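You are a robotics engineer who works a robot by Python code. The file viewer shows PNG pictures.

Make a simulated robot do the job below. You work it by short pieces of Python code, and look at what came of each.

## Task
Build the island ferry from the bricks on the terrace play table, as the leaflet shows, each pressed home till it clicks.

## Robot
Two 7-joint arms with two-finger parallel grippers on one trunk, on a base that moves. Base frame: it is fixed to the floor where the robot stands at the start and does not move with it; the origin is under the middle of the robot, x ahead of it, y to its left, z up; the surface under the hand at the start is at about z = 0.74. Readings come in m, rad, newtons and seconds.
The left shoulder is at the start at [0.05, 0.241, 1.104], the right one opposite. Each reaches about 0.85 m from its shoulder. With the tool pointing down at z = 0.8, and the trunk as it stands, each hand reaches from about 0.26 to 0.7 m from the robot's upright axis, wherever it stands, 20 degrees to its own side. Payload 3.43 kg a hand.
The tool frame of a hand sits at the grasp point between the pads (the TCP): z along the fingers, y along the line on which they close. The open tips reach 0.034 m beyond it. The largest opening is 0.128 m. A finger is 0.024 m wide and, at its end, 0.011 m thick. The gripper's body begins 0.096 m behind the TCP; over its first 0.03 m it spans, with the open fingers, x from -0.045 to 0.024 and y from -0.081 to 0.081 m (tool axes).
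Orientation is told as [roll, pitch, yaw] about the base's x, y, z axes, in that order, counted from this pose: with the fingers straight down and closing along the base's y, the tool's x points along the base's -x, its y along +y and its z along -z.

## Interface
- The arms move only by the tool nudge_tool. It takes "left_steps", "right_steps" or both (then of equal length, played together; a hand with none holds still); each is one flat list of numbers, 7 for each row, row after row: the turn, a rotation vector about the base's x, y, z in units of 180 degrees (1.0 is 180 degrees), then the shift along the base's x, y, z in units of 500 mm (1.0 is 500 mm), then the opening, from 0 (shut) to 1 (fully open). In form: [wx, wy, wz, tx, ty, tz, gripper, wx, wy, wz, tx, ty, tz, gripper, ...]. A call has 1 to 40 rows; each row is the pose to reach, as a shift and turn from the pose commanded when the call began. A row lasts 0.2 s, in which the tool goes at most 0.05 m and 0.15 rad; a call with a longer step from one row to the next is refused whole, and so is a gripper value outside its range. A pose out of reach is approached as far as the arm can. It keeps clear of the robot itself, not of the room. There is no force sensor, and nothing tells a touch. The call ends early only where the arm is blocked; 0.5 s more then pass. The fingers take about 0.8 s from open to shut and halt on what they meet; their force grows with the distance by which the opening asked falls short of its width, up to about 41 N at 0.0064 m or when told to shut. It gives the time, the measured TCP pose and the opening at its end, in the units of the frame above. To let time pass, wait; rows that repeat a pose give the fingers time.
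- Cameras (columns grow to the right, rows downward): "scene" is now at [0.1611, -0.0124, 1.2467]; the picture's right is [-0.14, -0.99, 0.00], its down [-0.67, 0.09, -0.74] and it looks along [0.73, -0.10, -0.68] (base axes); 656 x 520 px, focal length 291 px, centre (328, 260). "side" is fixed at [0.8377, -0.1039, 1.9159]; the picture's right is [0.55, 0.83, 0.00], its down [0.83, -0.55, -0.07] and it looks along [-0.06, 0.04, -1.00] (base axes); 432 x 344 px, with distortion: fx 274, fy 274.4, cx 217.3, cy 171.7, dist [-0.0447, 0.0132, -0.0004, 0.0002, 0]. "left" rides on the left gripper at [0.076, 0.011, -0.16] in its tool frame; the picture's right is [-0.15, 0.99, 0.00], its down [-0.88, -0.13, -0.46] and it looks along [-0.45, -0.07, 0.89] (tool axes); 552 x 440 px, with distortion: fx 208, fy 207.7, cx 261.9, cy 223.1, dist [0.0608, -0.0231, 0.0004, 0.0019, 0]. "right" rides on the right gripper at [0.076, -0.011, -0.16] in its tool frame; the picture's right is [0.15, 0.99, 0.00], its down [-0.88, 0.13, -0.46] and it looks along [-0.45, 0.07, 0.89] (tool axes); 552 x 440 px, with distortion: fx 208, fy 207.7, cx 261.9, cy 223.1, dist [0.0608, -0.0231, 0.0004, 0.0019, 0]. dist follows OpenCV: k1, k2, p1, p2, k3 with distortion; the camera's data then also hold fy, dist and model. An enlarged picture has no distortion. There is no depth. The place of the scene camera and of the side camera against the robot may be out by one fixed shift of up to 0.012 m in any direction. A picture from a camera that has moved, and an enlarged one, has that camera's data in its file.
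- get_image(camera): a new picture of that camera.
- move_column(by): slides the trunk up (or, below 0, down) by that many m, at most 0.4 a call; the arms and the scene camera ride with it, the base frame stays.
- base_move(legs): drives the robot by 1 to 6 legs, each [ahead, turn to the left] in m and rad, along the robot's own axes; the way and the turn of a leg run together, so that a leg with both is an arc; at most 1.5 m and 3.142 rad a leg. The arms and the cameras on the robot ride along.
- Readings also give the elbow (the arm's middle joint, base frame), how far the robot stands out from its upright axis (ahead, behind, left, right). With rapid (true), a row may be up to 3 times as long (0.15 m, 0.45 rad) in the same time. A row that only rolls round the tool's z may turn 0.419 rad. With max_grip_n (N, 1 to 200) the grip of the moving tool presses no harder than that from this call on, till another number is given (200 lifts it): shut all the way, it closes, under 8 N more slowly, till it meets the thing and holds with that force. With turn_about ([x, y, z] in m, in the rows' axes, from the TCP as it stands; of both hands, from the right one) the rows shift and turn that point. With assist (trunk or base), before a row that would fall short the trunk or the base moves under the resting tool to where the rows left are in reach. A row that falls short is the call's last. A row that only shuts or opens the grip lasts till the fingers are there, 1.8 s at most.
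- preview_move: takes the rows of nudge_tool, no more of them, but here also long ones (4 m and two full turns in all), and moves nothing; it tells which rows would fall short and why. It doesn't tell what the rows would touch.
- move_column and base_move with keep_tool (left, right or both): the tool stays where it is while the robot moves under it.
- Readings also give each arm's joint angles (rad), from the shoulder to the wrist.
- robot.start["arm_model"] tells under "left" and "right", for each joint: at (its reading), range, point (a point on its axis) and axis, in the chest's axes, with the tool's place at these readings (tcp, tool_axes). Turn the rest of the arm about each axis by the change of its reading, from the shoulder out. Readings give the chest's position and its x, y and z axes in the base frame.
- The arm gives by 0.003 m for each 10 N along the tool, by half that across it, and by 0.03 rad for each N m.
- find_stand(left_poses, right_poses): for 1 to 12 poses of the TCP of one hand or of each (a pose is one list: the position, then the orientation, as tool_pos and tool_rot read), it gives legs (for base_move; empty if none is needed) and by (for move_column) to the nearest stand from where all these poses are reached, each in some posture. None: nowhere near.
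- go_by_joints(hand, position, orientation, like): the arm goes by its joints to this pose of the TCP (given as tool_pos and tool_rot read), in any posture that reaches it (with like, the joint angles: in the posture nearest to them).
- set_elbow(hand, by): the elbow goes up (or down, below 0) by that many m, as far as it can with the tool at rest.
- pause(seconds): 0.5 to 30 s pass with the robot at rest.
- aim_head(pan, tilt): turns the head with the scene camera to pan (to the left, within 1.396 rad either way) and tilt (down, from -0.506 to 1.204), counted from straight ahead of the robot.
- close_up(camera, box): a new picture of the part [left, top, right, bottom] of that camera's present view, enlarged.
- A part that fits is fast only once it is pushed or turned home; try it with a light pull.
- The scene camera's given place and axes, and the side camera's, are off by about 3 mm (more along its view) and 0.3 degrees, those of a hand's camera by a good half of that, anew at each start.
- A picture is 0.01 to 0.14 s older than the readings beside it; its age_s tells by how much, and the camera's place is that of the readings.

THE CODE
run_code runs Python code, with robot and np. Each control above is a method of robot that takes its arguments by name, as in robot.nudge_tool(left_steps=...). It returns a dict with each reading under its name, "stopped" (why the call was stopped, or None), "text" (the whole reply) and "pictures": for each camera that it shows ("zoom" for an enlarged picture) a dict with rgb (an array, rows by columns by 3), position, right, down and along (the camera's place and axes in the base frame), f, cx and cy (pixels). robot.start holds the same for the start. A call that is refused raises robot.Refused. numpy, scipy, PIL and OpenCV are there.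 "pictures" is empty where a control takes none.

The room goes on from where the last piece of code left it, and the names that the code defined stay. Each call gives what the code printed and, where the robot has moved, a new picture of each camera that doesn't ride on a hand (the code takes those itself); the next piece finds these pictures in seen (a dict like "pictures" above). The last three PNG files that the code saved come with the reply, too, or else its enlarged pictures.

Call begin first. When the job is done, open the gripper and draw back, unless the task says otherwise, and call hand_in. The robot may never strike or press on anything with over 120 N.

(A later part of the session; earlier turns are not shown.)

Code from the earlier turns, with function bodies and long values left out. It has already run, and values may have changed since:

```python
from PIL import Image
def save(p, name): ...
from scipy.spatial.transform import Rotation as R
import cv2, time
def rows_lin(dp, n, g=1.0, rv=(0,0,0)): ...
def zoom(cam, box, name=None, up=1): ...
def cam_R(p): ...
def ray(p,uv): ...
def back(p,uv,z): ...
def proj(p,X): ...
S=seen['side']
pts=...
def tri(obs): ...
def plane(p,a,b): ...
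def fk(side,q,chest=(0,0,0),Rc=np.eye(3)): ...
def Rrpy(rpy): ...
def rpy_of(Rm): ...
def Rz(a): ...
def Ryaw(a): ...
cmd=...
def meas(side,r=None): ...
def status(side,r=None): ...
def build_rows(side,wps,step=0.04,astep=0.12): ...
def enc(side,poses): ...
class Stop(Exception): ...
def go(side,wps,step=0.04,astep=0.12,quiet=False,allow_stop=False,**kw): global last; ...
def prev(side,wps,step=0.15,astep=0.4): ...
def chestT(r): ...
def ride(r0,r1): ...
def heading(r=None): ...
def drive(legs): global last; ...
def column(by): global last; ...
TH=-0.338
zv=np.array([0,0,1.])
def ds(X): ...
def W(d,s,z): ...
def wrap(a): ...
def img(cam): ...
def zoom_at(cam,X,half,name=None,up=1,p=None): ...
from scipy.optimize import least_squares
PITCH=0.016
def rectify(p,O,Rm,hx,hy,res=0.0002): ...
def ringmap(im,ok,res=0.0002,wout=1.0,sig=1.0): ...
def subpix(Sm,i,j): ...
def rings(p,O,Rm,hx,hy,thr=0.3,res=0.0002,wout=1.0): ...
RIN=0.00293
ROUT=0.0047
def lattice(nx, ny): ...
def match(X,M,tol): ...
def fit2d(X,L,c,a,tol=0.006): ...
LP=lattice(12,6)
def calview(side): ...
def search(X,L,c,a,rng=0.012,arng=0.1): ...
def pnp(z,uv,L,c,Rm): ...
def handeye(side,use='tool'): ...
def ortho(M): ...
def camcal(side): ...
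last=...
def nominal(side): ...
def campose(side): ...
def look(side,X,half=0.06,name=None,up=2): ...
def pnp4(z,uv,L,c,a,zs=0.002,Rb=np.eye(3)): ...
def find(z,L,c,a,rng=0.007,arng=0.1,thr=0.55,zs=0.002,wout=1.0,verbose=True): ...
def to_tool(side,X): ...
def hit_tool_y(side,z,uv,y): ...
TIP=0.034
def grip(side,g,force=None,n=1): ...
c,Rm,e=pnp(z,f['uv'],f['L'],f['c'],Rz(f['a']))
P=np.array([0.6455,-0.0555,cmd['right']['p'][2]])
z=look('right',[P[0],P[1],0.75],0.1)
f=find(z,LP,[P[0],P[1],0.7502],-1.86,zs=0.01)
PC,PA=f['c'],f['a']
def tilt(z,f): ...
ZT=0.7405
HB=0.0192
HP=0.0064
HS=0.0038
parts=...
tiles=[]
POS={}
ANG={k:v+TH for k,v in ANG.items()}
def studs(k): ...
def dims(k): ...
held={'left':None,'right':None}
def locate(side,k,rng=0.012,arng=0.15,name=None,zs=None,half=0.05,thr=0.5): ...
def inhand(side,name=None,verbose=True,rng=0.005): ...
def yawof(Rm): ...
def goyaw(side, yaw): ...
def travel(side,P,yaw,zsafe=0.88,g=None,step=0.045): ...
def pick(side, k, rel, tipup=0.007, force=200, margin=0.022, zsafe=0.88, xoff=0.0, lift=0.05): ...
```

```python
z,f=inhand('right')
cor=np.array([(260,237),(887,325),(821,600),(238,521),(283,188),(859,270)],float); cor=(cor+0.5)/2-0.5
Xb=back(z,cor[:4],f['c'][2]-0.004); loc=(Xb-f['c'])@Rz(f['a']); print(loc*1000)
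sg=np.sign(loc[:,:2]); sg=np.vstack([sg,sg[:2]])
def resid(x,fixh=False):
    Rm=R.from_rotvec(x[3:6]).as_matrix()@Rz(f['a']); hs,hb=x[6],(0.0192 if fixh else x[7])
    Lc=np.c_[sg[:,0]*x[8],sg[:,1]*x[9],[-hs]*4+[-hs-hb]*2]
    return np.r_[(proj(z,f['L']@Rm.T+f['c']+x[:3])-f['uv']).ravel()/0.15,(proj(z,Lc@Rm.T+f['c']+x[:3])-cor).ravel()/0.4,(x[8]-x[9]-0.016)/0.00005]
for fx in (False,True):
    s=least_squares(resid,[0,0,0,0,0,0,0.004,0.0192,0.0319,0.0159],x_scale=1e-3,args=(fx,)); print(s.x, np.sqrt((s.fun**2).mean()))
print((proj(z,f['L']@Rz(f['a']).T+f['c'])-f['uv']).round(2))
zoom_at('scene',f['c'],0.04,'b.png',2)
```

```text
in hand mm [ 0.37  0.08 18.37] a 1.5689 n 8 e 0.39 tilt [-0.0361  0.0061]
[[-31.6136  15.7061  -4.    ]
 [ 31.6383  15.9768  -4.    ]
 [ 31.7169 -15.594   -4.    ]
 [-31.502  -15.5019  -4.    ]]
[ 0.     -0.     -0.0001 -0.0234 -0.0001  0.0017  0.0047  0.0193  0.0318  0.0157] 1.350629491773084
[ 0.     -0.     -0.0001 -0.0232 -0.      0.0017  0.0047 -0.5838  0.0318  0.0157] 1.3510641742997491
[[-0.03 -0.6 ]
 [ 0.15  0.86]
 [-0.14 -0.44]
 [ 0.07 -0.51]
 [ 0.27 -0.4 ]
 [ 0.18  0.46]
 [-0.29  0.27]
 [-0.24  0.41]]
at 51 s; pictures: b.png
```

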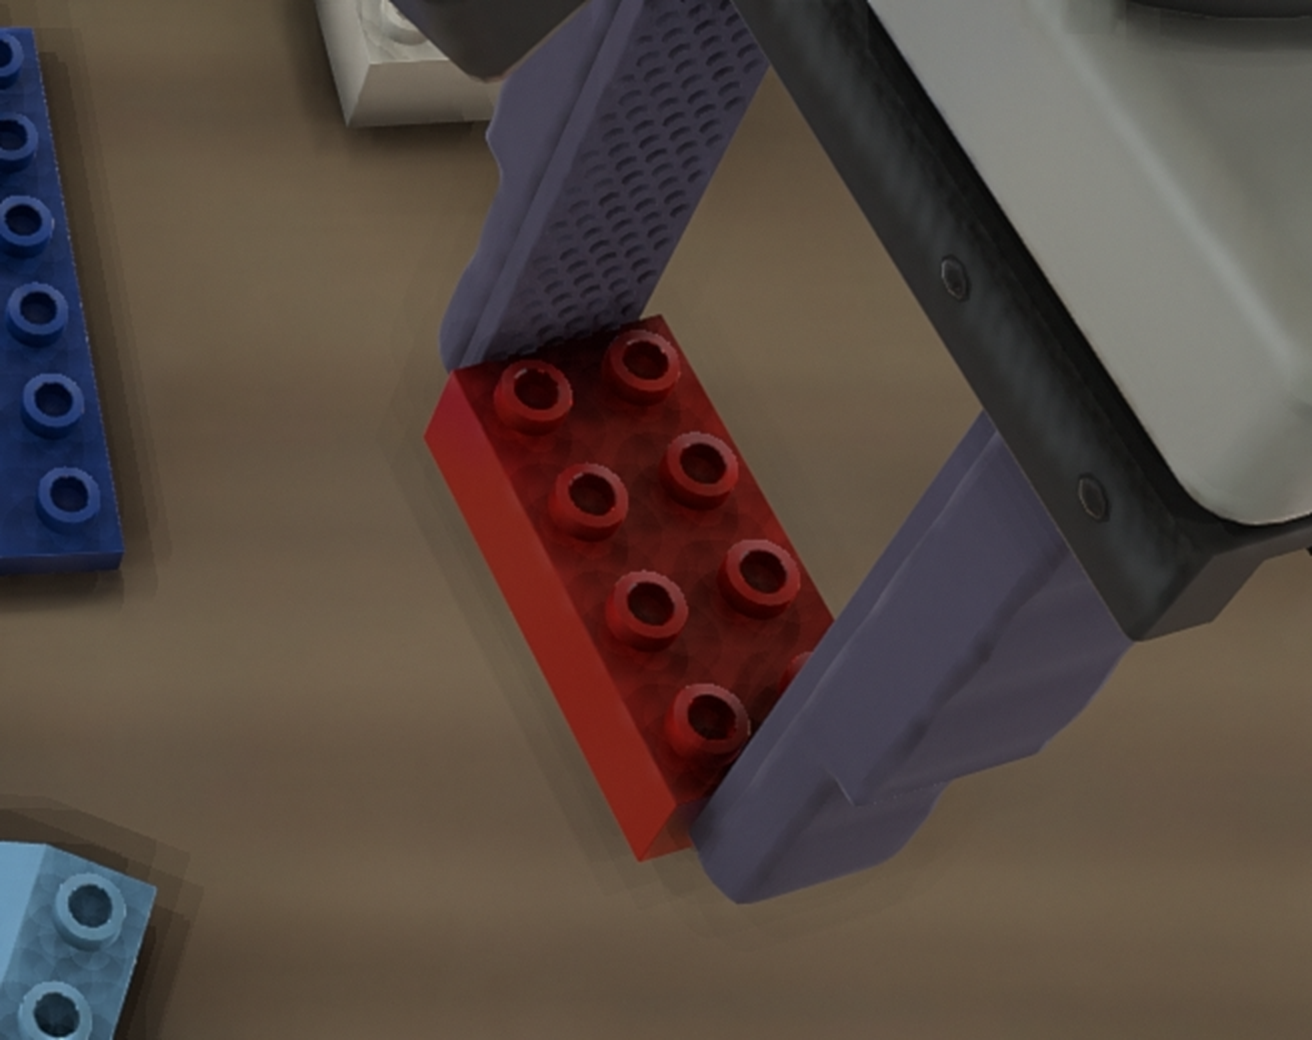

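```python
HS=0.0045; ZT=0.7398; TIP=0.0347; CLR=0.0003
def dims(k):
    nx,ny,h=parts[k]
    if 'slope' in k: nx=2
    return np.array([nx*PITCH-CLR,ny*PITCH-CLR,h])
SLIP=0.0034  # height of a slope's toe
def faces(k):
    a,b,h=dims(k)[0]/2,dims(k)[1]/2,dims(k)[2]; t=-HS; bt=-HS-h
    prof=[(-a,bt),(a,bt),(a,bt+SLIP),(0,t),(-a,t)] if 'slope' in k else [(-a,bt),(a,bt),(a,t),(-a,t)]
    F=[np.array([(x,-b,zz) for x,zz in prof]),np.array([(x,b,zz) for x,zz in prof[::-1]])]
    for i in range(len(prof)):
        (x0,z0),(x1,z1)=prof[i],prof[(i+1)%len(prof)]
        F.append(np.array([(x0,-b,z0),(x0,b,z0),(x1,b,z1),(x1,-b,z1)]))
    return F
def vis_edges(k,camloc):
    E={}
    for F in faces(k):
        n=np.cross(F[1]-F[0],F[2]-F[1]); n/=np.linalg.norm(n); v=camloc-F.mean(0)
        if n@v/np.linalg.norm(v)>0.05:
            for i in range(len(F)):
                key=tuple(sorted([tuple(F[i].round(6)),tuple(F[(i+1)%len(F)].round(6))])); E[key]=1
    return [(np.array(a),np.array(b)) for a,b in E]
def edge_pts(k,camloc,skip_axis=None):
    P=[];T=[];K=[]
    for a,b in vis_edges(k,camloc):
        L=np.linalg.norm(b-a); t=(b-a)/L
        if skip_axis is not None and abs(t[skip_axis])<0.1 and abs(t[2])<0.1: continue
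        for s in np.arange(0.001,L-0.0009,0.001): P.append(a+t*s);T.append(t);K.append(0)
    for s in studs(k):
        for th in np.arange(0,2*np.pi,np.pi/8):
            u=np.array([np.cos(th),np.sin(th),0]); P.append(s+RIN*u);T.append(np.cross(zv,u));K.append(1)
            if u@(camloc-s)<0: P.append(s+ROUT*u);T.append(np.cross(zv,u));K.append(2)
    P,T,K=np.array(P),np.array(T),np.array(K)
    # drop box-edge points hidden by studs
    keep=np.ones(len(P),bool)
    for hh in np.linspace(-HS,0,5):
        Q=P+(camloc-P)*((hh-P[:,2])/(camloc[2]-P[:,2]))[:,None]
        keep&=~((K==0)&(np.linalg.norm(Q[:,None,:2]-studs(k)[None,:,:2],axis=2).min(1)<ROUT+0.0008)&(P[:,2]>-HS-1e-4))
    return P[keep],T[keep],K[keep]
def edgefit(z,k,c,Rm,skip_axis=None,draw=None,prior=0.05):
    I=np.sqrt(z['rgb'].astype(np.float32)+5); I=cv2.GaussianBlur(I,(0,0),0.7); c0=c.copy(); Rm0=Rm.copy()
    P,T,K=edge_pts(k,Rm.T@(z['position']-c),skip_axis)
    for rngpx in (4,2.5,2):
        X=P@Rm.T+c; uv=proj(z,X); t=proj(z,X+1e-4*T@Rm.T)-uv; t/=np.linalg.norm(t,axis=1)[:,None]; n=np.c_[-t[:,1],t[:,0]]
        ss=np.arange(-rngpx-0.5,rngpx+0.51,0.25); prof=0
        for o in (-1.5,0,1.5):
            Q=(uv[:,None]+ss[None,:,None]*n[:,None]+o*t[:,None]).astype(np.float32)
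            prof=prof+cv2.remap(I,Q[...,0],Q[...,1],cv2.INTER_CUBIC,borderMode=cv2.BORDER_REPLICATE)/3
        g=np.linalg.norm(prof[:,4:]-prof[:,:-4],axis=2); sm=ss[2:-2]; j=g.argmax(1); ii=np.arange(len(j)); gm=g[ii,j]
        jj=np.clip(j,1,len(sm)-2); den=g[ii,jj-1]-2*g[ii,jj]+g[ii,jj+1]; d=sm[jj]+0.25*np.clip(0.5*(g[ii,jj-1]-g[ii,jj+1])/np.minimum(den,-1e-6),-1,1)
        H,Wd=I.shape[:2]; ok=(j>0)&(j<len(sm)-1)&(gm>0.15)&(uv[:,0]>6)&(uv[:,0]<Wd-6)&(uv[:,1]>6)&(uv[:,1]<H-6)
        tg=uv+d[:,None]*n; w=np.clip(gm/0.6,0,1)*ok
        def res(x):
            Rx=R.from_rotvec(x[3:]).as_matrix()@Rm
            return np.r_[w*((proj(z,P@Rx.T+c+x[:3])-tg)*n).sum(1)/0.3,R.from_matrix(Rx@Rm0.T).as_rotvec()/prior]
        s=least_squares(res,np.zeros(6),x_scale=[1e-4]*3+[1e-2]*3,loss='cauchy',f_scale=1.5)
        c=c+s.x[:3]; Rm=R.from_rotvec(s.x[3:]).as_matrix()@Rm
    e=((proj(z,P@Rm.T+c)-tg)*n).sum(1)
    if draw:
        im=cv2.resize(z['rgb'].astype(np.uint8),None,fx=2,fy=2,interpolation=cv2.INTER_CUBIC)
        for q,o_,e_ in zip(proj(z,P@Rm.T+c),ok,e): cv2.circle(im,(int(round(q[0]*2+.5)),int(round(q[1]*2+.5))),1,(0,255,0) if o_ and abs(e_)<0.6 else (255,0,255),-1)
        Image.fromarray(im).save(draw)
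    return c,Rm,float(np.median(np.abs(e[ok]))),float((ok&(np.abs(e)<0.6)).mean())
for CLR in (0.0001,0.0003,0.0005):
    c,Rm,e,fr=edgefit(z,'redB',f['c'],Rz(f['a']),draw='a.png' if CLR==0.0003 else None)
    print(CLR,to_tool('right',c)*1000,R.from_matrix(Rm).as_euler('xyz'),e,fr)
CLR=0.0003
# a brick lying flat on the table as a reference
POS['w1'][2]=0.763
zz=look('right',POS['w1'],0.045); ff=find(zz,studs('w1'),POS['w1'],ANG['w1'],0.012,0.15)
save(zz,'b.png')
```

```text
0.0001 [[-0.5064  0.1597 20.2088]] [-0.0052 -0.0033 -0.0574] 0.39476221122767324 0.6413502109704642
0.0003 [[-0.1105  0.0997 19.3108]] [-0.0074 -0.0014 -0.058 ] 0.29938819103505415 0.7426160337552743
0.0005 [[ 0.2     0.0626 18.5671]] [-0.008   0.     -0.0584] 0.20549443868438802 0.8333333333333334
  found [ 0.6378 -0.2388  0.7631] ds [ 0.6809 -0.0138] a -1.8411 n 5 / 8 rms px 0.13 minsc 0.85
at 51 s; pictures: a.png, b.png
```

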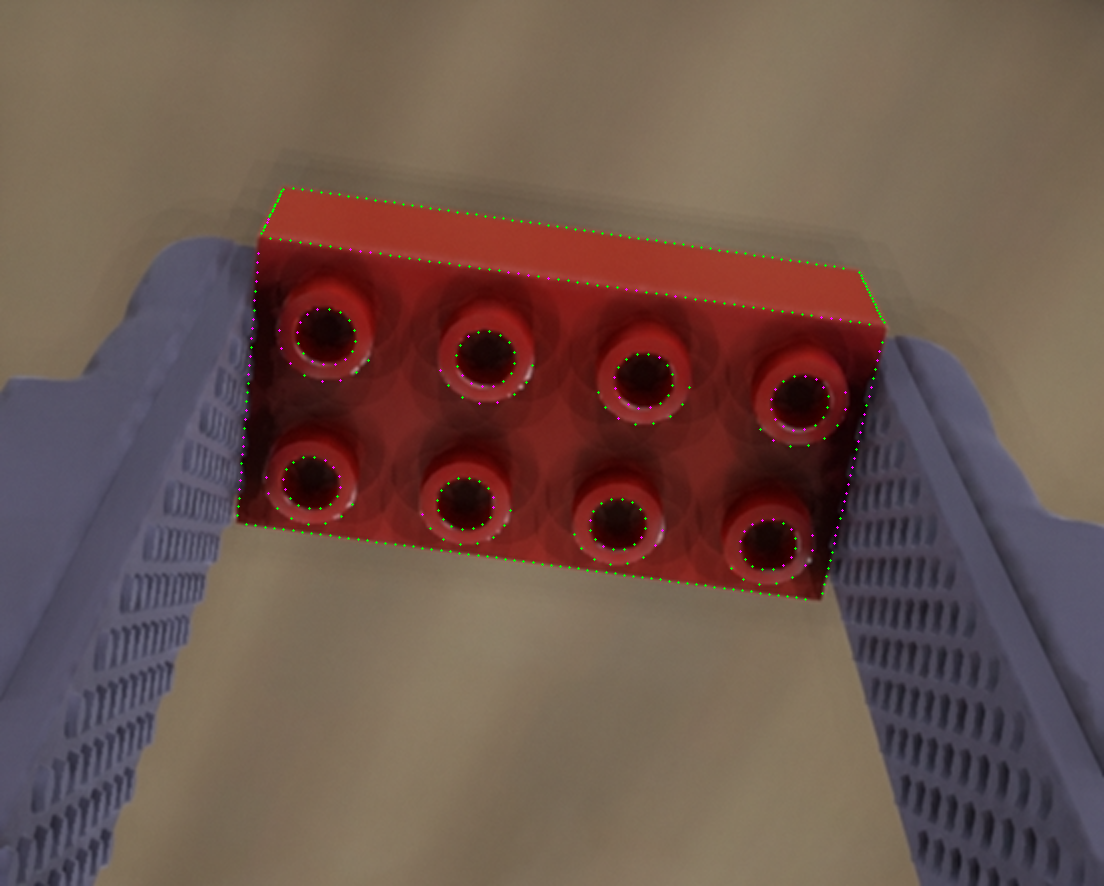

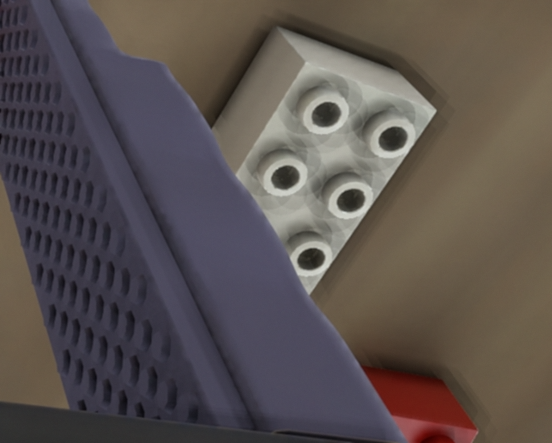

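```python
CLR=0.00055
H1,H2=HB,2*HB; H3=H2+HP; H4=H3+HB; H5=H4+HP; H6=H5+HB; H7=H6+HP
SLOT={'redB':(-64,0,H1,np.pi/2),'redA':(-32,0,H1,np.pi/2),'redC':(0,0,H1,np.pi/2),'redD':(32,0,H1,np.pi/2),'red22':(64,0,H1,0),
'w1':(-48,16,H2,0),'w2':(-48,-16,H2,0),'w3':(16,16,H2,0),'w4':(16,-16,H2,0),'w23':(72,0,H2,0),
'tan2':(-48,0,H3,0),'tan1':(16,0,H3,0),'wslope':(64,0,H2+HB,0),'oslope':(-64,0,H4,np.pi),'lb24':(-16,0,H4,0),'w22':(32,0,H4,0),
'wplate':(0,0,H5,0),'yellow':(-32,0,H6,0),'lbslope':(32,0,H6,0),'black':(-32,0,H7,0)}
def slot(k): s=SLOT[k]; return np.array([s[0]/1000,s[1]/1000,s[2]]),s[3]
placed=[]
def ray_box(o,X,c,Rm,D,pad=0.0):
    ol=(o-c)@Rm; Xl=(X-c)@Rm; d=Xl-ol; d[np.abs(d)<1e-9]=1e-9
    lo=np.array([-D[0]/2-pad,-D[1]/2-pad,-HS-D[2]]); hi=np.array([D[0]/2+pad,D[1]/2+pad,-HS*0.5])
    t0=(lo-ol)/d; t1=(hi-ol)/d; tn=np.minimum(t0,t1).max(1); tf=np.maximum(t0,t1).min(1)
    return (tn<tf)&(tn<0.999)
def model_studs(cam,extra=()):
    Ls=[LP]+[studs(k)@Rz(slot(k)[1]).T+slot(k)[0] for k in placed]; L=np.vstack(Ls); Rs=Rz(PA)
    X=L@Rs.T+PC; vis=np.ones(len(L),bool)
    boxes=[(Rs@slot(k)[0]+PC,Rs@Rz(slot(k)[1]),dims(k)) for k in placed]+list(extra)
    for c,Rm,D in boxes:
        for o in [(0,0),(1,0),(-1,0),(0,1),(0,-1)]:
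            vis&=~ray_box(cam,X+Rs@np.array([o[0],o[1],0])*0.0035,c,Rm,D)
    return L[vis]
def structure(z,extra=(),tol=0.005,verbose=True,draw=None,update=True):
    global PC,PA
    L=model_studs(np.array(z['position']),extra); Rs=Rz(PA); uvs=[]; Ls=[]; off=[]
    for h in np.unique(L[:,2].round(5)):
        Lh=L[np.abs(L[:,2]-h)<1e-4]; cen=(Lh.max(0)+Lh.min(0))/2; hx,hy=(Lh.max(0)-Lh.min(0))[:2]/2+0.013
        X,sc,im,Sm=rings(z,PC+Rs@cen,Rs,hx,hy,thr=0.6)
        if len(X)==0: continue
        k,j=match(X,Lh@Rs.T+PC,tol)
        if len(k): uvs.append(proj(z,X[k])); Ls.append(Lh[j]); off.append(X[k]-(Lh[j]@Rs.T+PC))
    if not uvs: raise Stop('no structure')
    uv,Lm=np.vstack(uvs),np.vstack(Ls)
    if len(uv)<6: save(z,'fail.png'); raise Stop('few studs %d'%len(uv))
    c,a,e=pnp4(z,uv,Lm,PC,PA,0.004)
    rr=np.linalg.norm(proj(z,Lm@Rz(a).T+c)-uv,axis=1); ok=rr<max(0.6,3*np.median(rr))
    c,a,e=pnp4(z,uv[ok],Lm[ok],c,a,0.004)
    f=dict(c=c,a=a,e=e,n=int(ok.sum()),uv=uv[ok],L=Lm[ok],nvis=len(L))
    if verbose: print('  struct shift mm',((c-PC)*1000).round(2),'da',round(a-PA,4),'n',f['n'],'/',len(uv),'/',len(L),'e',round(e,2))
    if draw:
        im=cv2.resize(z['rgb'].astype(np.uint8),None,fx=2,fy=2,interpolation=cv2.INTER_CUBIC)
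        for q in proj(z,L@Rz(a).T+c): cv2.circle(im,(int(round(q[0]*2+.5)),int(round(q[1]*2+.5))),2,(255,255,0),-1)
        for q in uv[ok]: cv2.circle(im,(int(round(q[0]*2+.5)),int(round(q[1]*2+.5))),5,(0,255,0),1)
        Image.fromarray(im).save(draw)
    if update: PC,PA=c,a
    return f
def heldpose(side):
    h=held[side]; c=cmd[side]
    return c['p']+c['R']@h['c'], c['R']@h['Rt']
def inhand(side,name=None,verbose=True,rng=0.005):
    h=held[side]; c=cmd[side]; k=h['k']
    if 'Rt' not in h: h['Rt']=c['R'].T@Rz(yawof(c['R'])+h['a'])
    cw,Rw=heldpose(side); aw=np.arctan2(Rw[1,0],Rw[0,0])
    z=look(side,cw,0.045); n=len(studs(k))
    f=find(z,studs(k),cw,aw,rng,0.08,zs=(0.0005 if n<=2 else 0.003),verbose=False,thr=0.45)
    if f is None or f['n']<min(n,max(2,n*0.5)): save(z,'fail.png'); raise Stop('in-hand not found')
    ce,Re,e,fr=edgefit(z,k,f['c'],Rz(f['a']),draw=name)
    h['ring']=to_tool(side,f['c'])[0]; h['c']=to_tool(side,ce)[0]; h['Rt']=c['R'].T@Re; h['a']=wrap(np.arctan2(Re[1,0],Re[0,0])-yawof(c['R']))
    if verbose: print('  in hand mm',(h['c']*1000).round(2),'ring',(h['ring']*1000).round(2),'a',round(h['a'],4),round(wrap(f['a']-yawof(c['R'])),4),'n',f['n'],'tilt(tool x,y)',(h['Rt'][:2,2]).round(3),'fit',round(e,2),round(fr,2))
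    return z,f
def slot_world(k,side=None):
    p,a=slot(k); return PC+Rz(PA)@p,PA+a
def offset(side,flip=0):
    # held part's underside against its slot, in the model's axes: x,y,z (mm) and yaw
    k=held[side]['k']; cw,Rw=heldpose(side); ps,a=slot_world(k); b=np.array([0,0,-HS-dims(k)[2]])
    d=Rz(PA).T@((cw+Rw@b)-(ps+b)); da=wrap(np.arctan2(Rw[1,0],Rw[0,0])-a-flip)
    return d,da
def sense(side,draw=None,verbose=True,half=0.075):
    k=held[side]['k']; cw,Rw=heldpose(side)
    z=look(side,(cw+slot_world(k)[0])/2,half)
    return structure(z,[(cw,Rw,dims(k))],draw=draw,verbose=verbose)
def aim(side,h,flip=0,gain=1.0,step=0.01,bias=(0,0)):
    d,da=offset(side,flip); c=cmd[side]; cw,Rw=heldpose(side)
    Q=Rz(-da*gain); dd=np.array([(bias[0]-d[0])*gain,(bias[1]-d[1])*gain,h-d[2]])
    go(side,dict(p=cw+Q@(c['p']-cw)+Rz(PA)@dd,R=Q@c['R']),step=step,quiet=True)
def show(side,flip=0):
    d,da=offset(side,flip); print('   offset mm',(d*1000).round(2),'yaw',round(da,4),'t',last['t'])
def hover(side,flip=0,h=0.03,zsafe=0.86):
    k=held[side]['k']; ps,a=slot_world(k); yaw=a+flip-held[side]['a']
    P=ps+[0,0,h]-Ryaw(yaw)@held[side]['c']
    travel(side,P,yaw,zsafe); inhand(side); sense(side,'a.png'); show(side,flip)
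inhand('right')
print(wrap(PA+np.pi/2-held['right']['a']-PA))
hover('right')
aim('right',0.009); sense('right'); show('right')
aim('right',0.007); sense('right','a.png'); show('right')
zoom_at('scene',slot_world('redB')[0],0.05,'b.png',2)
```

```text
in hand mm [ 0.27  0.07 18.39] ring [ 0.38  0.1  18.36] a 1.5702 1.5691 n 8 tilt(tool x,y) [ 0.008 -0.   ] fit 0.19 0.84
0.0005691815282906632
right t 53.0 pos [0.6633 0.0047 0.8189] rpy [ 0.005  0.001 -1.858] err mm [ 0.5 -1.   1.5] mrad [-0. -5.  3.] gap 0.0623 q [ 1.73 -0.04 -1.92  1.4  -1.35  1.25 -0.25] stop None
  in hand mm [ 0.39  0.02 18.  ] ring [ 0.49  0.05 18.18] a 1.5714 1.5704 n 8 tilt(tool x,y) [-0.001 -0.001] fit 0.42 0.62
  struct shift mm [ 0.03 -0.63  0.16] da -0.0025 n 31 / 31 / 50 e 0.12
   offset mm [-0.73 -0.39 30.24] yaw 0.0037 t 53.0
  struct shift mm [0.09 0.61 0.04] da 0.0052 n 29 / 29 / 57 e 0.1
   offset mm [0.62 0.42 8.96] yaw -0.0052 t 54.0
  struct shift mm [ 0.08 -0.14  0.1 ] da -0.0043 n 29 / 29 / 57 e 0.13
   offset mm [-0.11 -0.39  6.9 ] yaw 0.0043 t 54.6
at 55 s; pictures: scene, side, a.png, b.png
```

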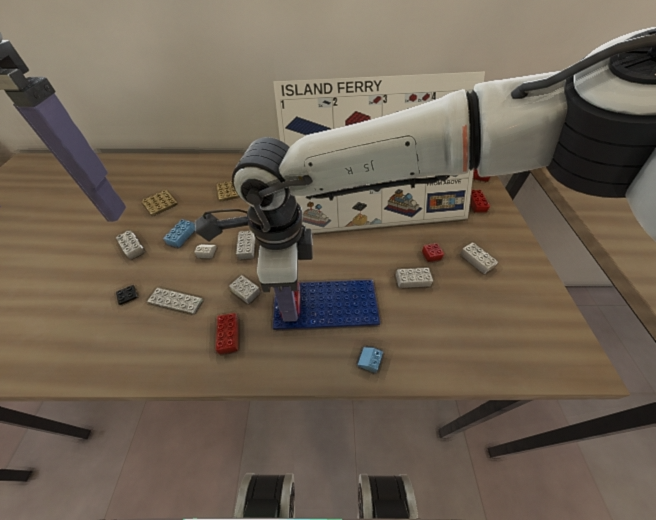

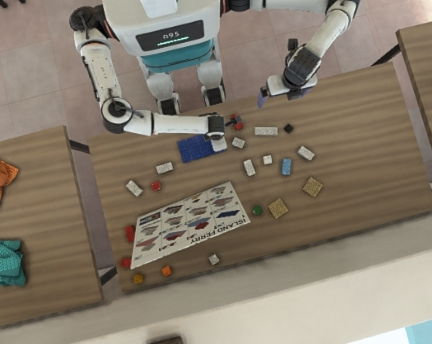

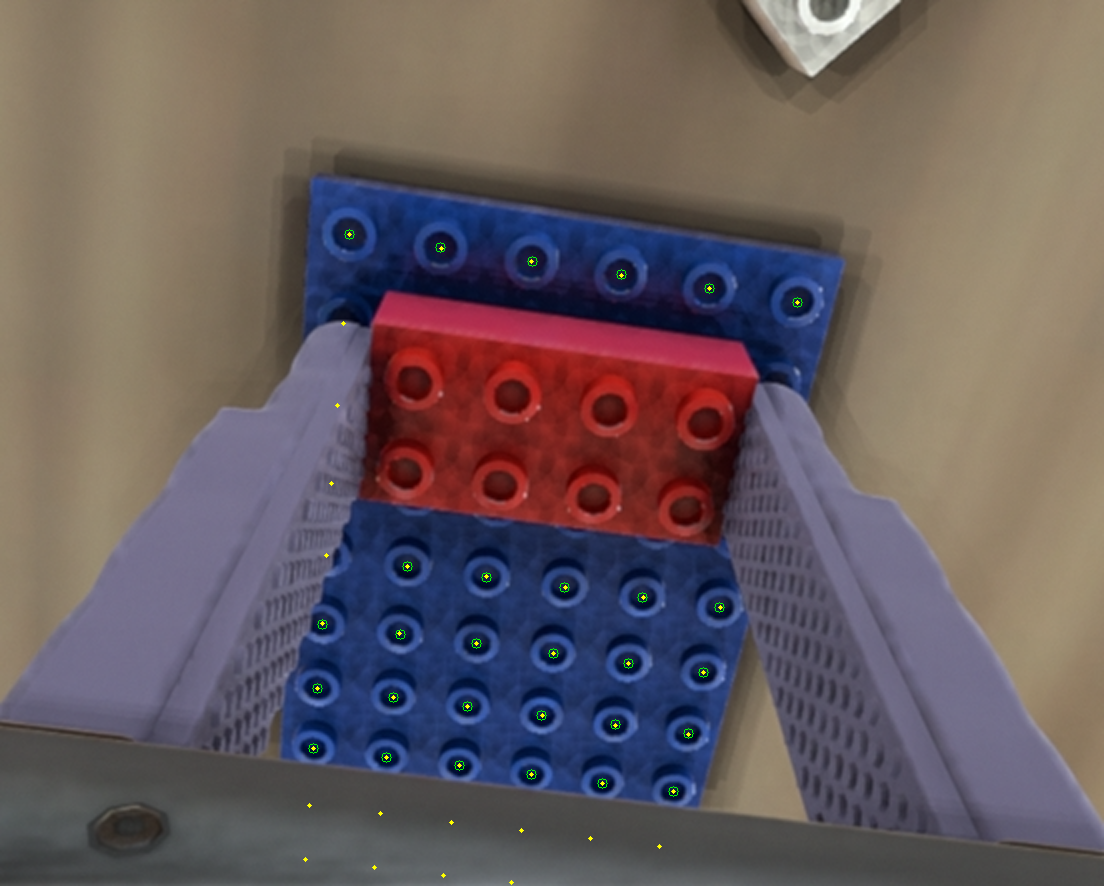

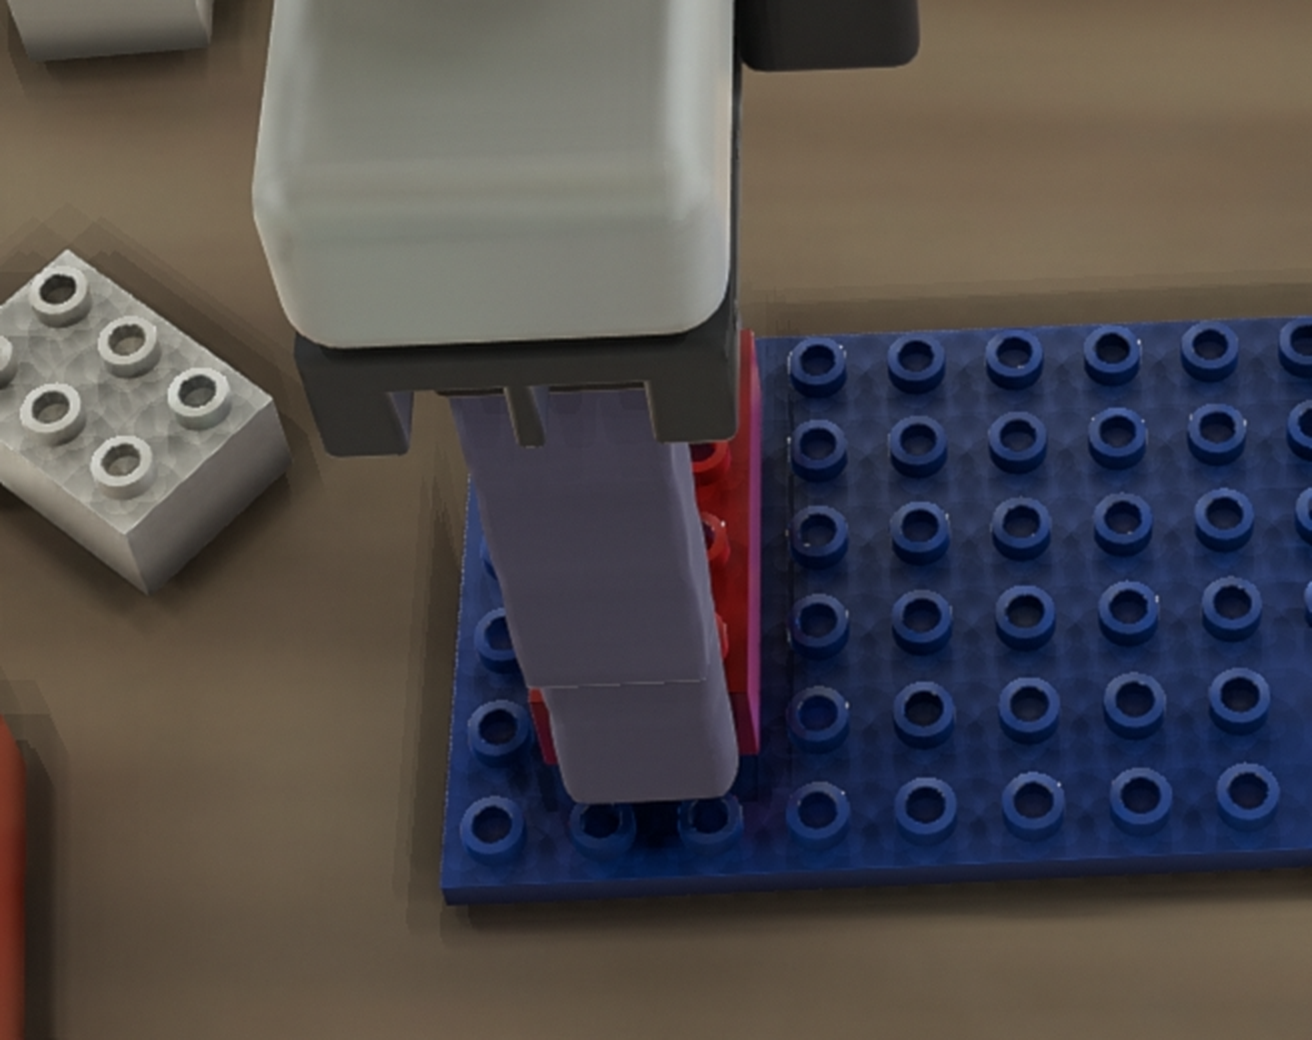

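```python
def probe(side,flip=0,draw=None,verbose=True,half=0.07):
    # one picture: where the held part and the model are; returns offset of part from its seat
    h=held[side]; k=h['k']; cw,Rw=heldpose(side); aw=np.arctan2(Rw[1,0],Rw[0,0]); n=len(studs(k))
    z=look(side,cw,half)
    f=find(z,studs(k),cw,aw,0.004,0.06,zs=(0.0005 if n<=2 else 0.003),verbose=False,thr=0.45)
    if f is None: save(z,'fail.png'); raise Stop('held part not seen')
    ce,Re,e,fr=edgefit(z,k,f['c'],Rz(f['a'])@Rz(aw).T@Rw,prior=0.02)
    c=cmd[side]; h['c']=to_tool(side,ce)[0]; h['Rt']=c['R'].T@Re; h['a']=wrap(np.arctan2(Re[1,0],Re[0,0])-yawof(c['R']))
    s=structure(z,[(ce,Re,dims(k))],draw=draw,verbose=False,tol=0.006)
    d,da=offset(side,flip); ring=Rz(PA).T@(f['c']-slot_world(k)[0])
    if verbose: print('cmd z %.4f read %.4f'%(c['p'][2],last[side+'_tool_pos'][2]),'| off',(d*1000).round(2),'ring',(ring*1000).round(2),'yaw %.4f'%da,'| hand',(h['c']*1000).round(1),'tilt',(Rz(PA).T@Re[:,2])[:2].round(3),'| PCz %.4f n %d e %.2f fit %.2f'%(PC[2],s['n'],s['e'],fr))
    return d,da,ring
aim('right',0.006,gain=0.5); probe('right')
for i in range(7):
    go('right',dict(p=cmd['right']['p']-[0,0,0.0015]),quiet=True); d,da,ring=probe('right',draw='a.png')
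zoom_at('scene',slot_world('redB')[0],0.05,'b.png',2)
```

```text
cmd z 0.7933 read 0.7946 | off [-0.13 -0.51  5.73] ring [-0.25 -0.54  5.93] yaw 0.0031 | hand [ 0.4 -0.  18.1] tilt [ 0.005 -0.001] | PCz 0.7503 n 29 e 0.14 fit 0.67
cmd z 0.7918 read 0.7927 | off [-0.16 -0.46  4.67] ring [-0.3  -0.49  4.85] yaw 0.0034 | hand [ 0.4  0.  18.1] tilt [ 0.004 -0.001] | PCz 0.7499 n 28 e 0.21 fit 0.66
cmd z 0.7903 read 0.7917 | off [-0.07 -0.45  3.41] ring [-0.25 -0.45  3.66] yaw 0.0034 | hand [ 0.3 -0.  18.2] tilt [0.004 0.001] | PCz 0.7495 n 23 e 0.13 fit 0.64
cmd z 0.7888 read 0.7910 | off [ 0.2  -0.08  2.99] ring [0.03 0.01 3.13] yaw -0.0003 | hand [ 0.4 -0.  18. ] tilt [0.002 0.005] | PCz 0.7486 n 22 e 0.12 fit 0.64
cmd z 0.7873 read 0.7909 | off [0.23 0.02 2.84] ring [0.03 0.01 3.08] yaw -0.0001 | hand [ 0.4 -0.  18.1] tilt [0.002 0.001] | PCz 0.7472 n 22 e 0.14 fit 0.65
cmd z 0.7858 read 0.7908 | off [0.3  0.13 2.45] ring [0.1  0.05 2.67] yaw 0.0008 | hand [ 0.3  0.  18.1] tilt [ 0.002 -0.003] | PCz 0.7460 n 22 e 0.17 fit 0.66
cmd z 0.7843 read 0.7906 | off [ 0.24 -0.12  2.58] ring [0.1  0.04 2.59] yaw -0.0022 | hand [ 0.4 -0.  17.9] tilt [0.002 0.008] | PCz 0.7446 n 22 e 0.18 fit 0.64
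cmd z 0.7828 read 0.7905 | off [0.24 0.12 2.43] ring [-0.01  0.01  2.77] yaw 0.0005 | hand [ 0.4  0.  18.1] tilt [ 0.002 -0.003] | PCz 0.7431 n 22 e 0.16 fit 0.65
at 58 s; pictures: scene, side, a.png, b.png
```

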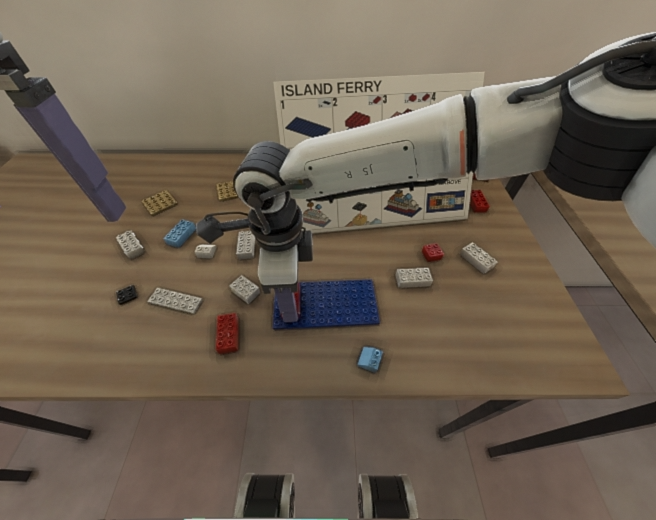

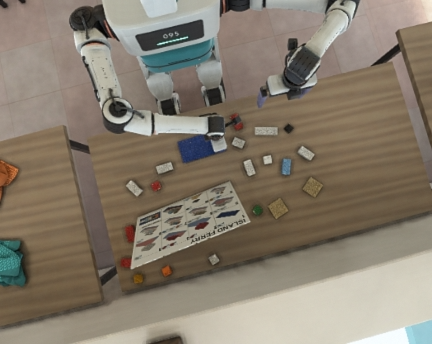

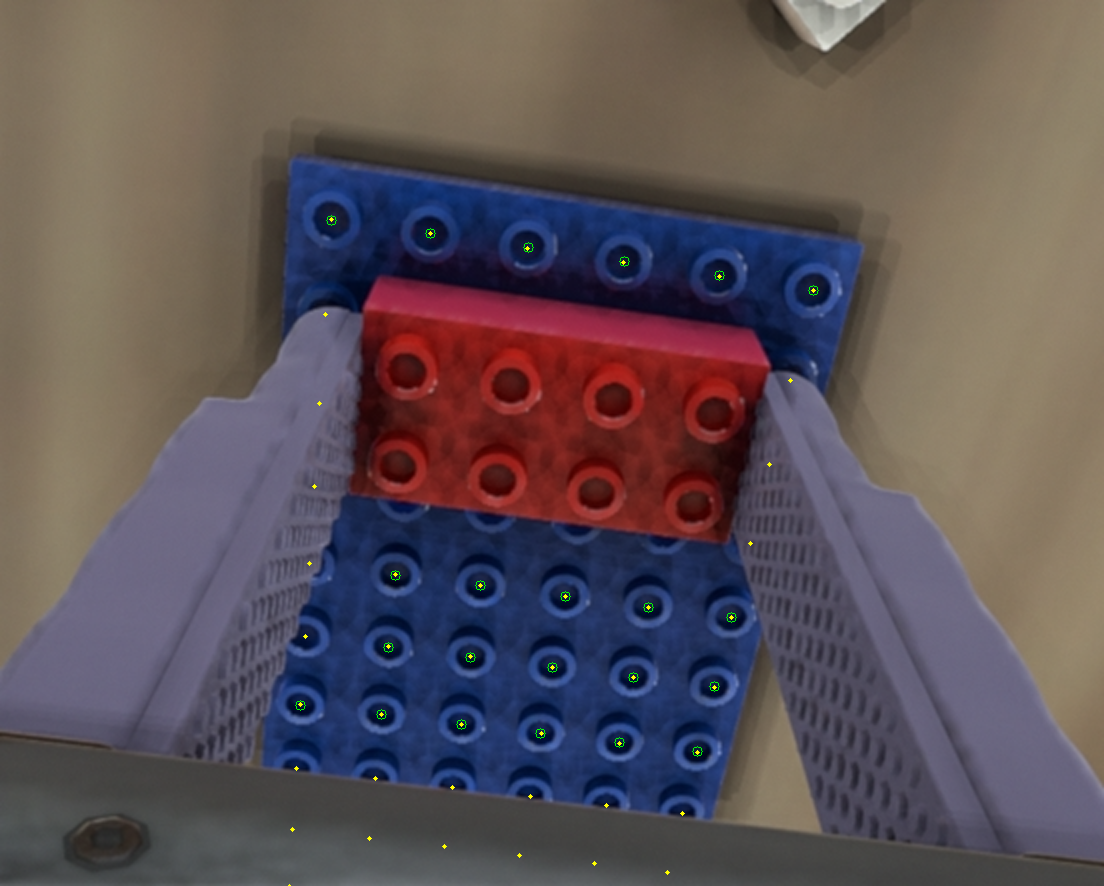

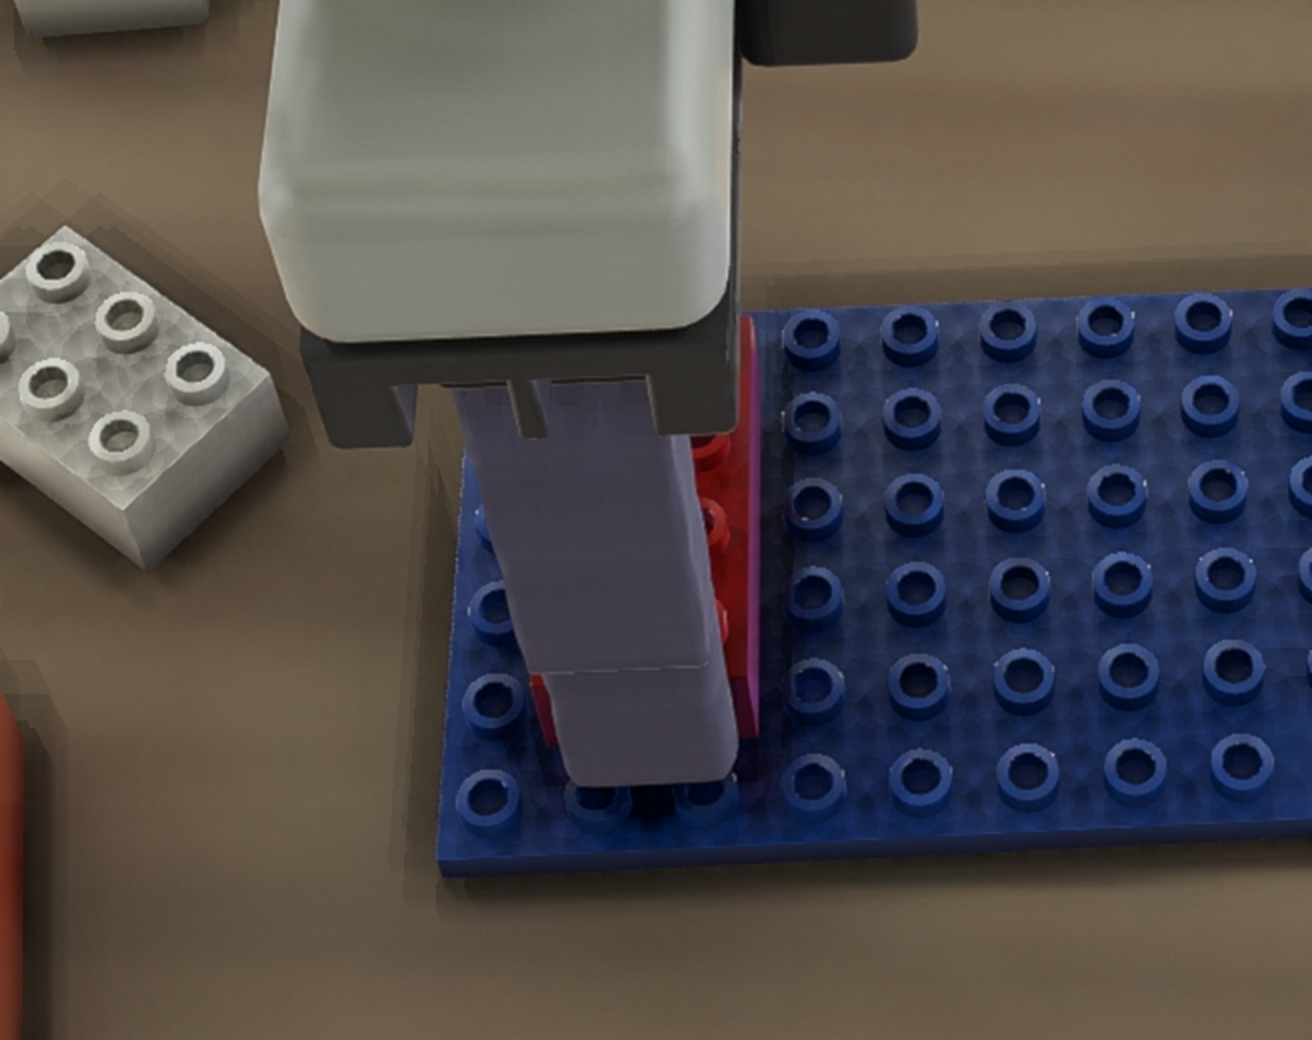

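```python
for i in range(8):
    go('right',dict(p=cmd['right']['p']-[0,0,0.0015]),quiet=True); d,da,ring=probe('right',draw='a.png')
    if ring[2]<0.0006: break
zoom_at('scene',slot_world('redB')[0],0.05,'b.png',2)
```

```text
cmd z 0.7813 read 0.7905 | off [0.29 0.12 2.21] ring [0.07 0.05 2.48] yaw 0.0004 | hand [ 0.3  0.  18.2] tilt [ 0.002 -0.003] | PCz 0.7417 n 22 e 0.16 fit 0.67
cmd z 0.7798 read 0.7896 | off [ 0.28 -0.06  2.14] ring [0.13 0.06 2.18] yaw -0.0014 | hand [ 0.4 -0.  18. ] tilt [0.002 0.006] | PCz 0.7405 n 22 e 0.17 fit 0.63
cmd z 0.7783 read 0.7894 | off [0.31 0.15 1.93] ring [0.07 0.04 2.17] yaw 0.0012 | hand [ 0.4 -0.  18. ] tilt [ 0.    -0.005] | PCz 0.7392 n 22 e 0.15 fit 0.66
cmd z 0.7768 read 0.7873 | off [ 0.4   0.18 -0.69] ring [ 0.07  0.02 -0.45] yaw 0.0017 | hand [ 0.4 -0.1 18. ] tilt [-0.003 -0.006] | PCz 0.7403 n 22 e 0.16 fit 0.66
at 60 s; pictures: scene, side, a.png, b.png
```

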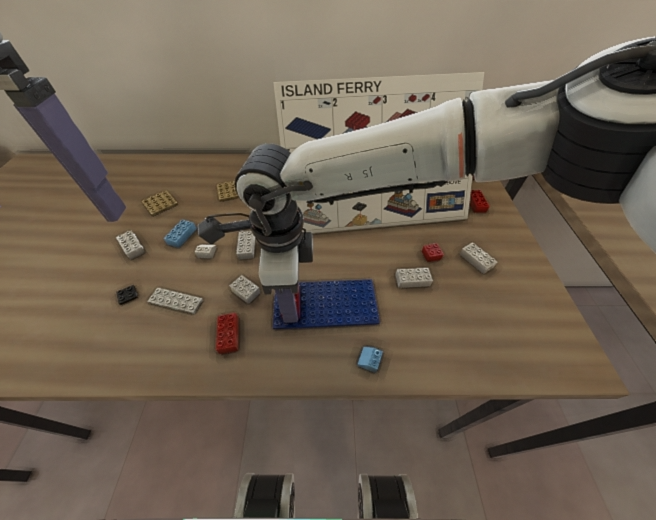

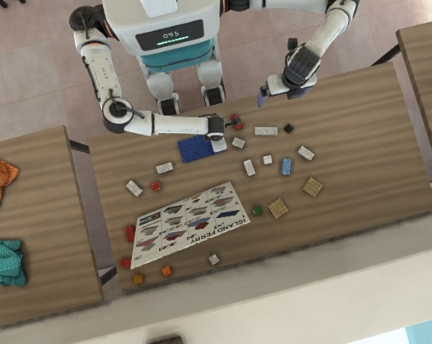

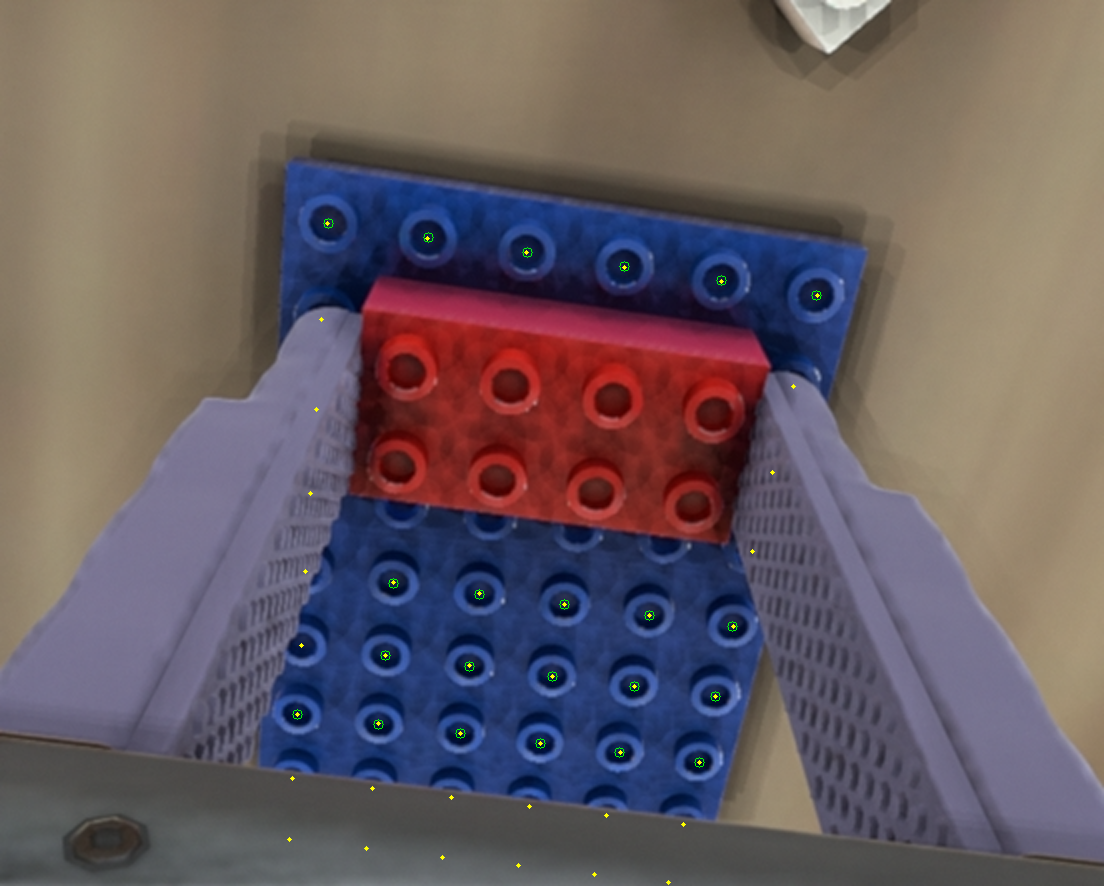

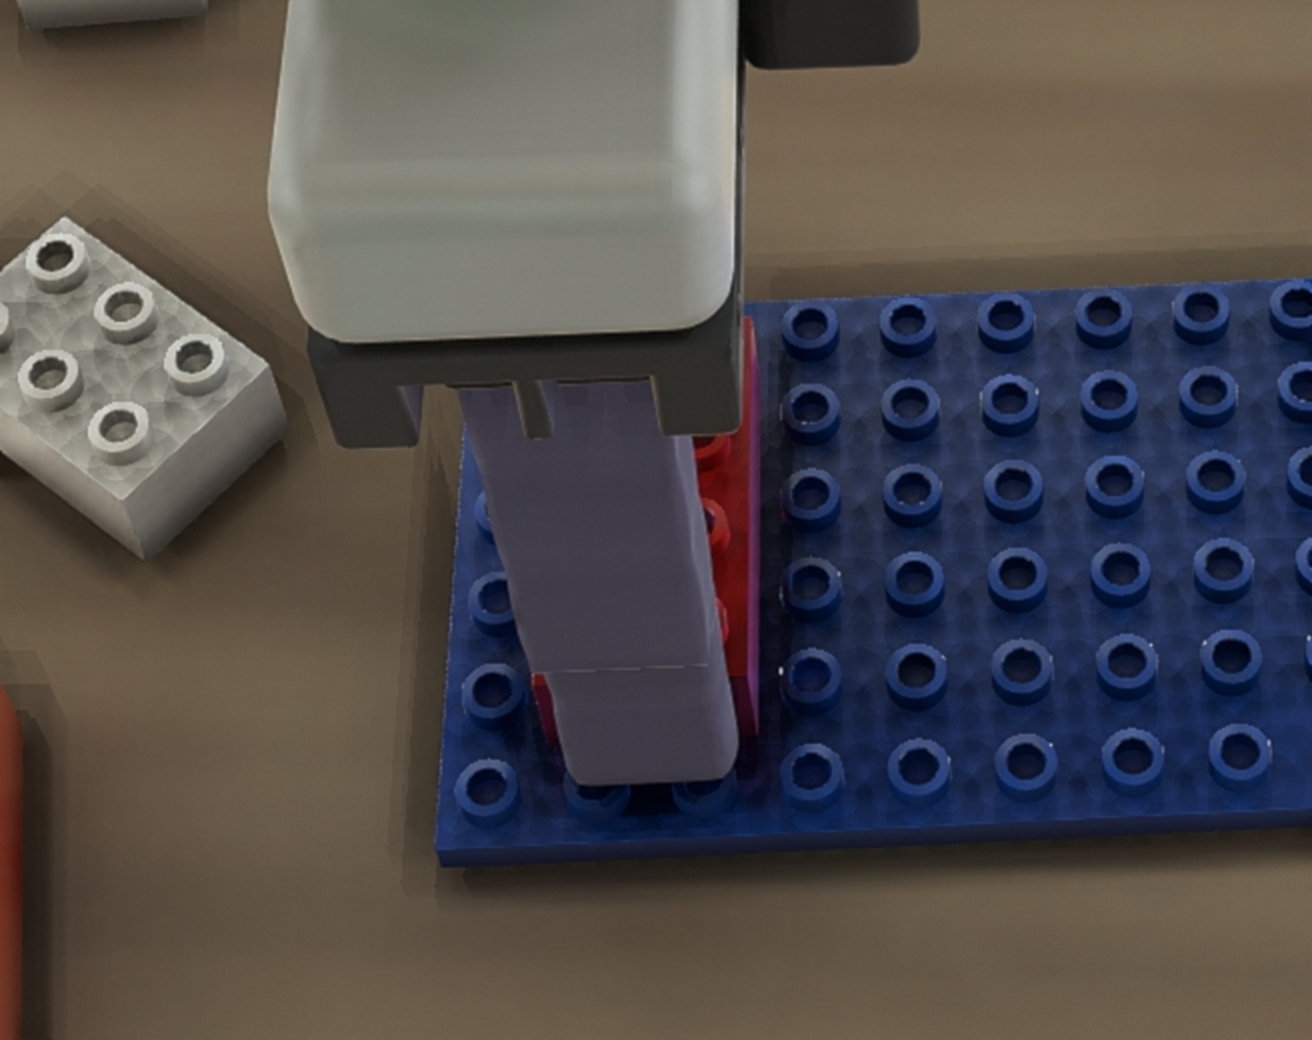

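```python
Z0=0.7503
go('right',dict(p=cmd['right']['p']+[0,0,Z0-PC[2]]),step=0.005,quiet=True); probe('right')
go('right',dict(p=cmd['right']['p']+[0,0,0.004]),step=0.004,quiet=True); probe('right')
go('right',dict(p=cmd['right']['p']-[0,0,0.0045]),step=0.003,quiet=True); probe('right')
def release(side,margin=0.012,up=0.04):
    h=held[side]; grip(side,min(1,(h['w']+margin)/0.128))
    go(side,dict(p=cmd[side]['p']+[0,0,up]),step=0.02,quiet=True); held[side]=None
release('right'); placed.append('redB')
z=look('right',PC,0.09); f=structure(z,draw='a.png',tol=0.006)
def check(z,k):
    ps,a=slot_world(k); f=find(z,studs(k),ps,a,0.005,0.05,zs=0.005,verbose=False,thr=0.45)
    if f is None: print('check',k,'not seen'); return None
    d=Rz(PA).T@(f['c']-ps); print('check',k,(d*1000).round(2),'yaw',round(wrap(f['a']-a),4),'n',f['n']); return d
check(z,'redB')
```

```text
cmd z 0.7868 read 0.7867 | off [ 0.37  0.16 -0.53] ring [ 0.1   0.03 -0.45] yaw 0.0013 | hand [ 0.4 -0.  17.9] tilt [-0.004 -0.006] | PCz 0.7502 n 10 e 0.11 fit 0.66
cmd z 0.7908 read 0.7911 | off [ 0.38  0.16 -0.67] ring [ 0.06  0.02 -0.46] yaw 0.0019 | hand [ 0.4  0.  18. ] tilt [-0.003 -0.006] | PCz 0.7543 n 23 e 0.17 fit 0.66
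cmd z 0.7863 read 0.7870 | off [ 0.34  0.15 -0.44] ring [ 0.06  0.01 -0.35] yaw 0.0021 | hand [ 0.4 -0.  17.9] tilt [-0.003 -0.006] | PCz 0.7496 n 23 e 0.14 fit 0.66
  struct shift mm [1.13 0.6  0.72] da 0.0001 n 45 / 45 / 68 e 0.13
check redB [-0.09  0.01  0.07] yaw 0.0017 n 8
at 64 s; pictures: scene, side, a.png
```

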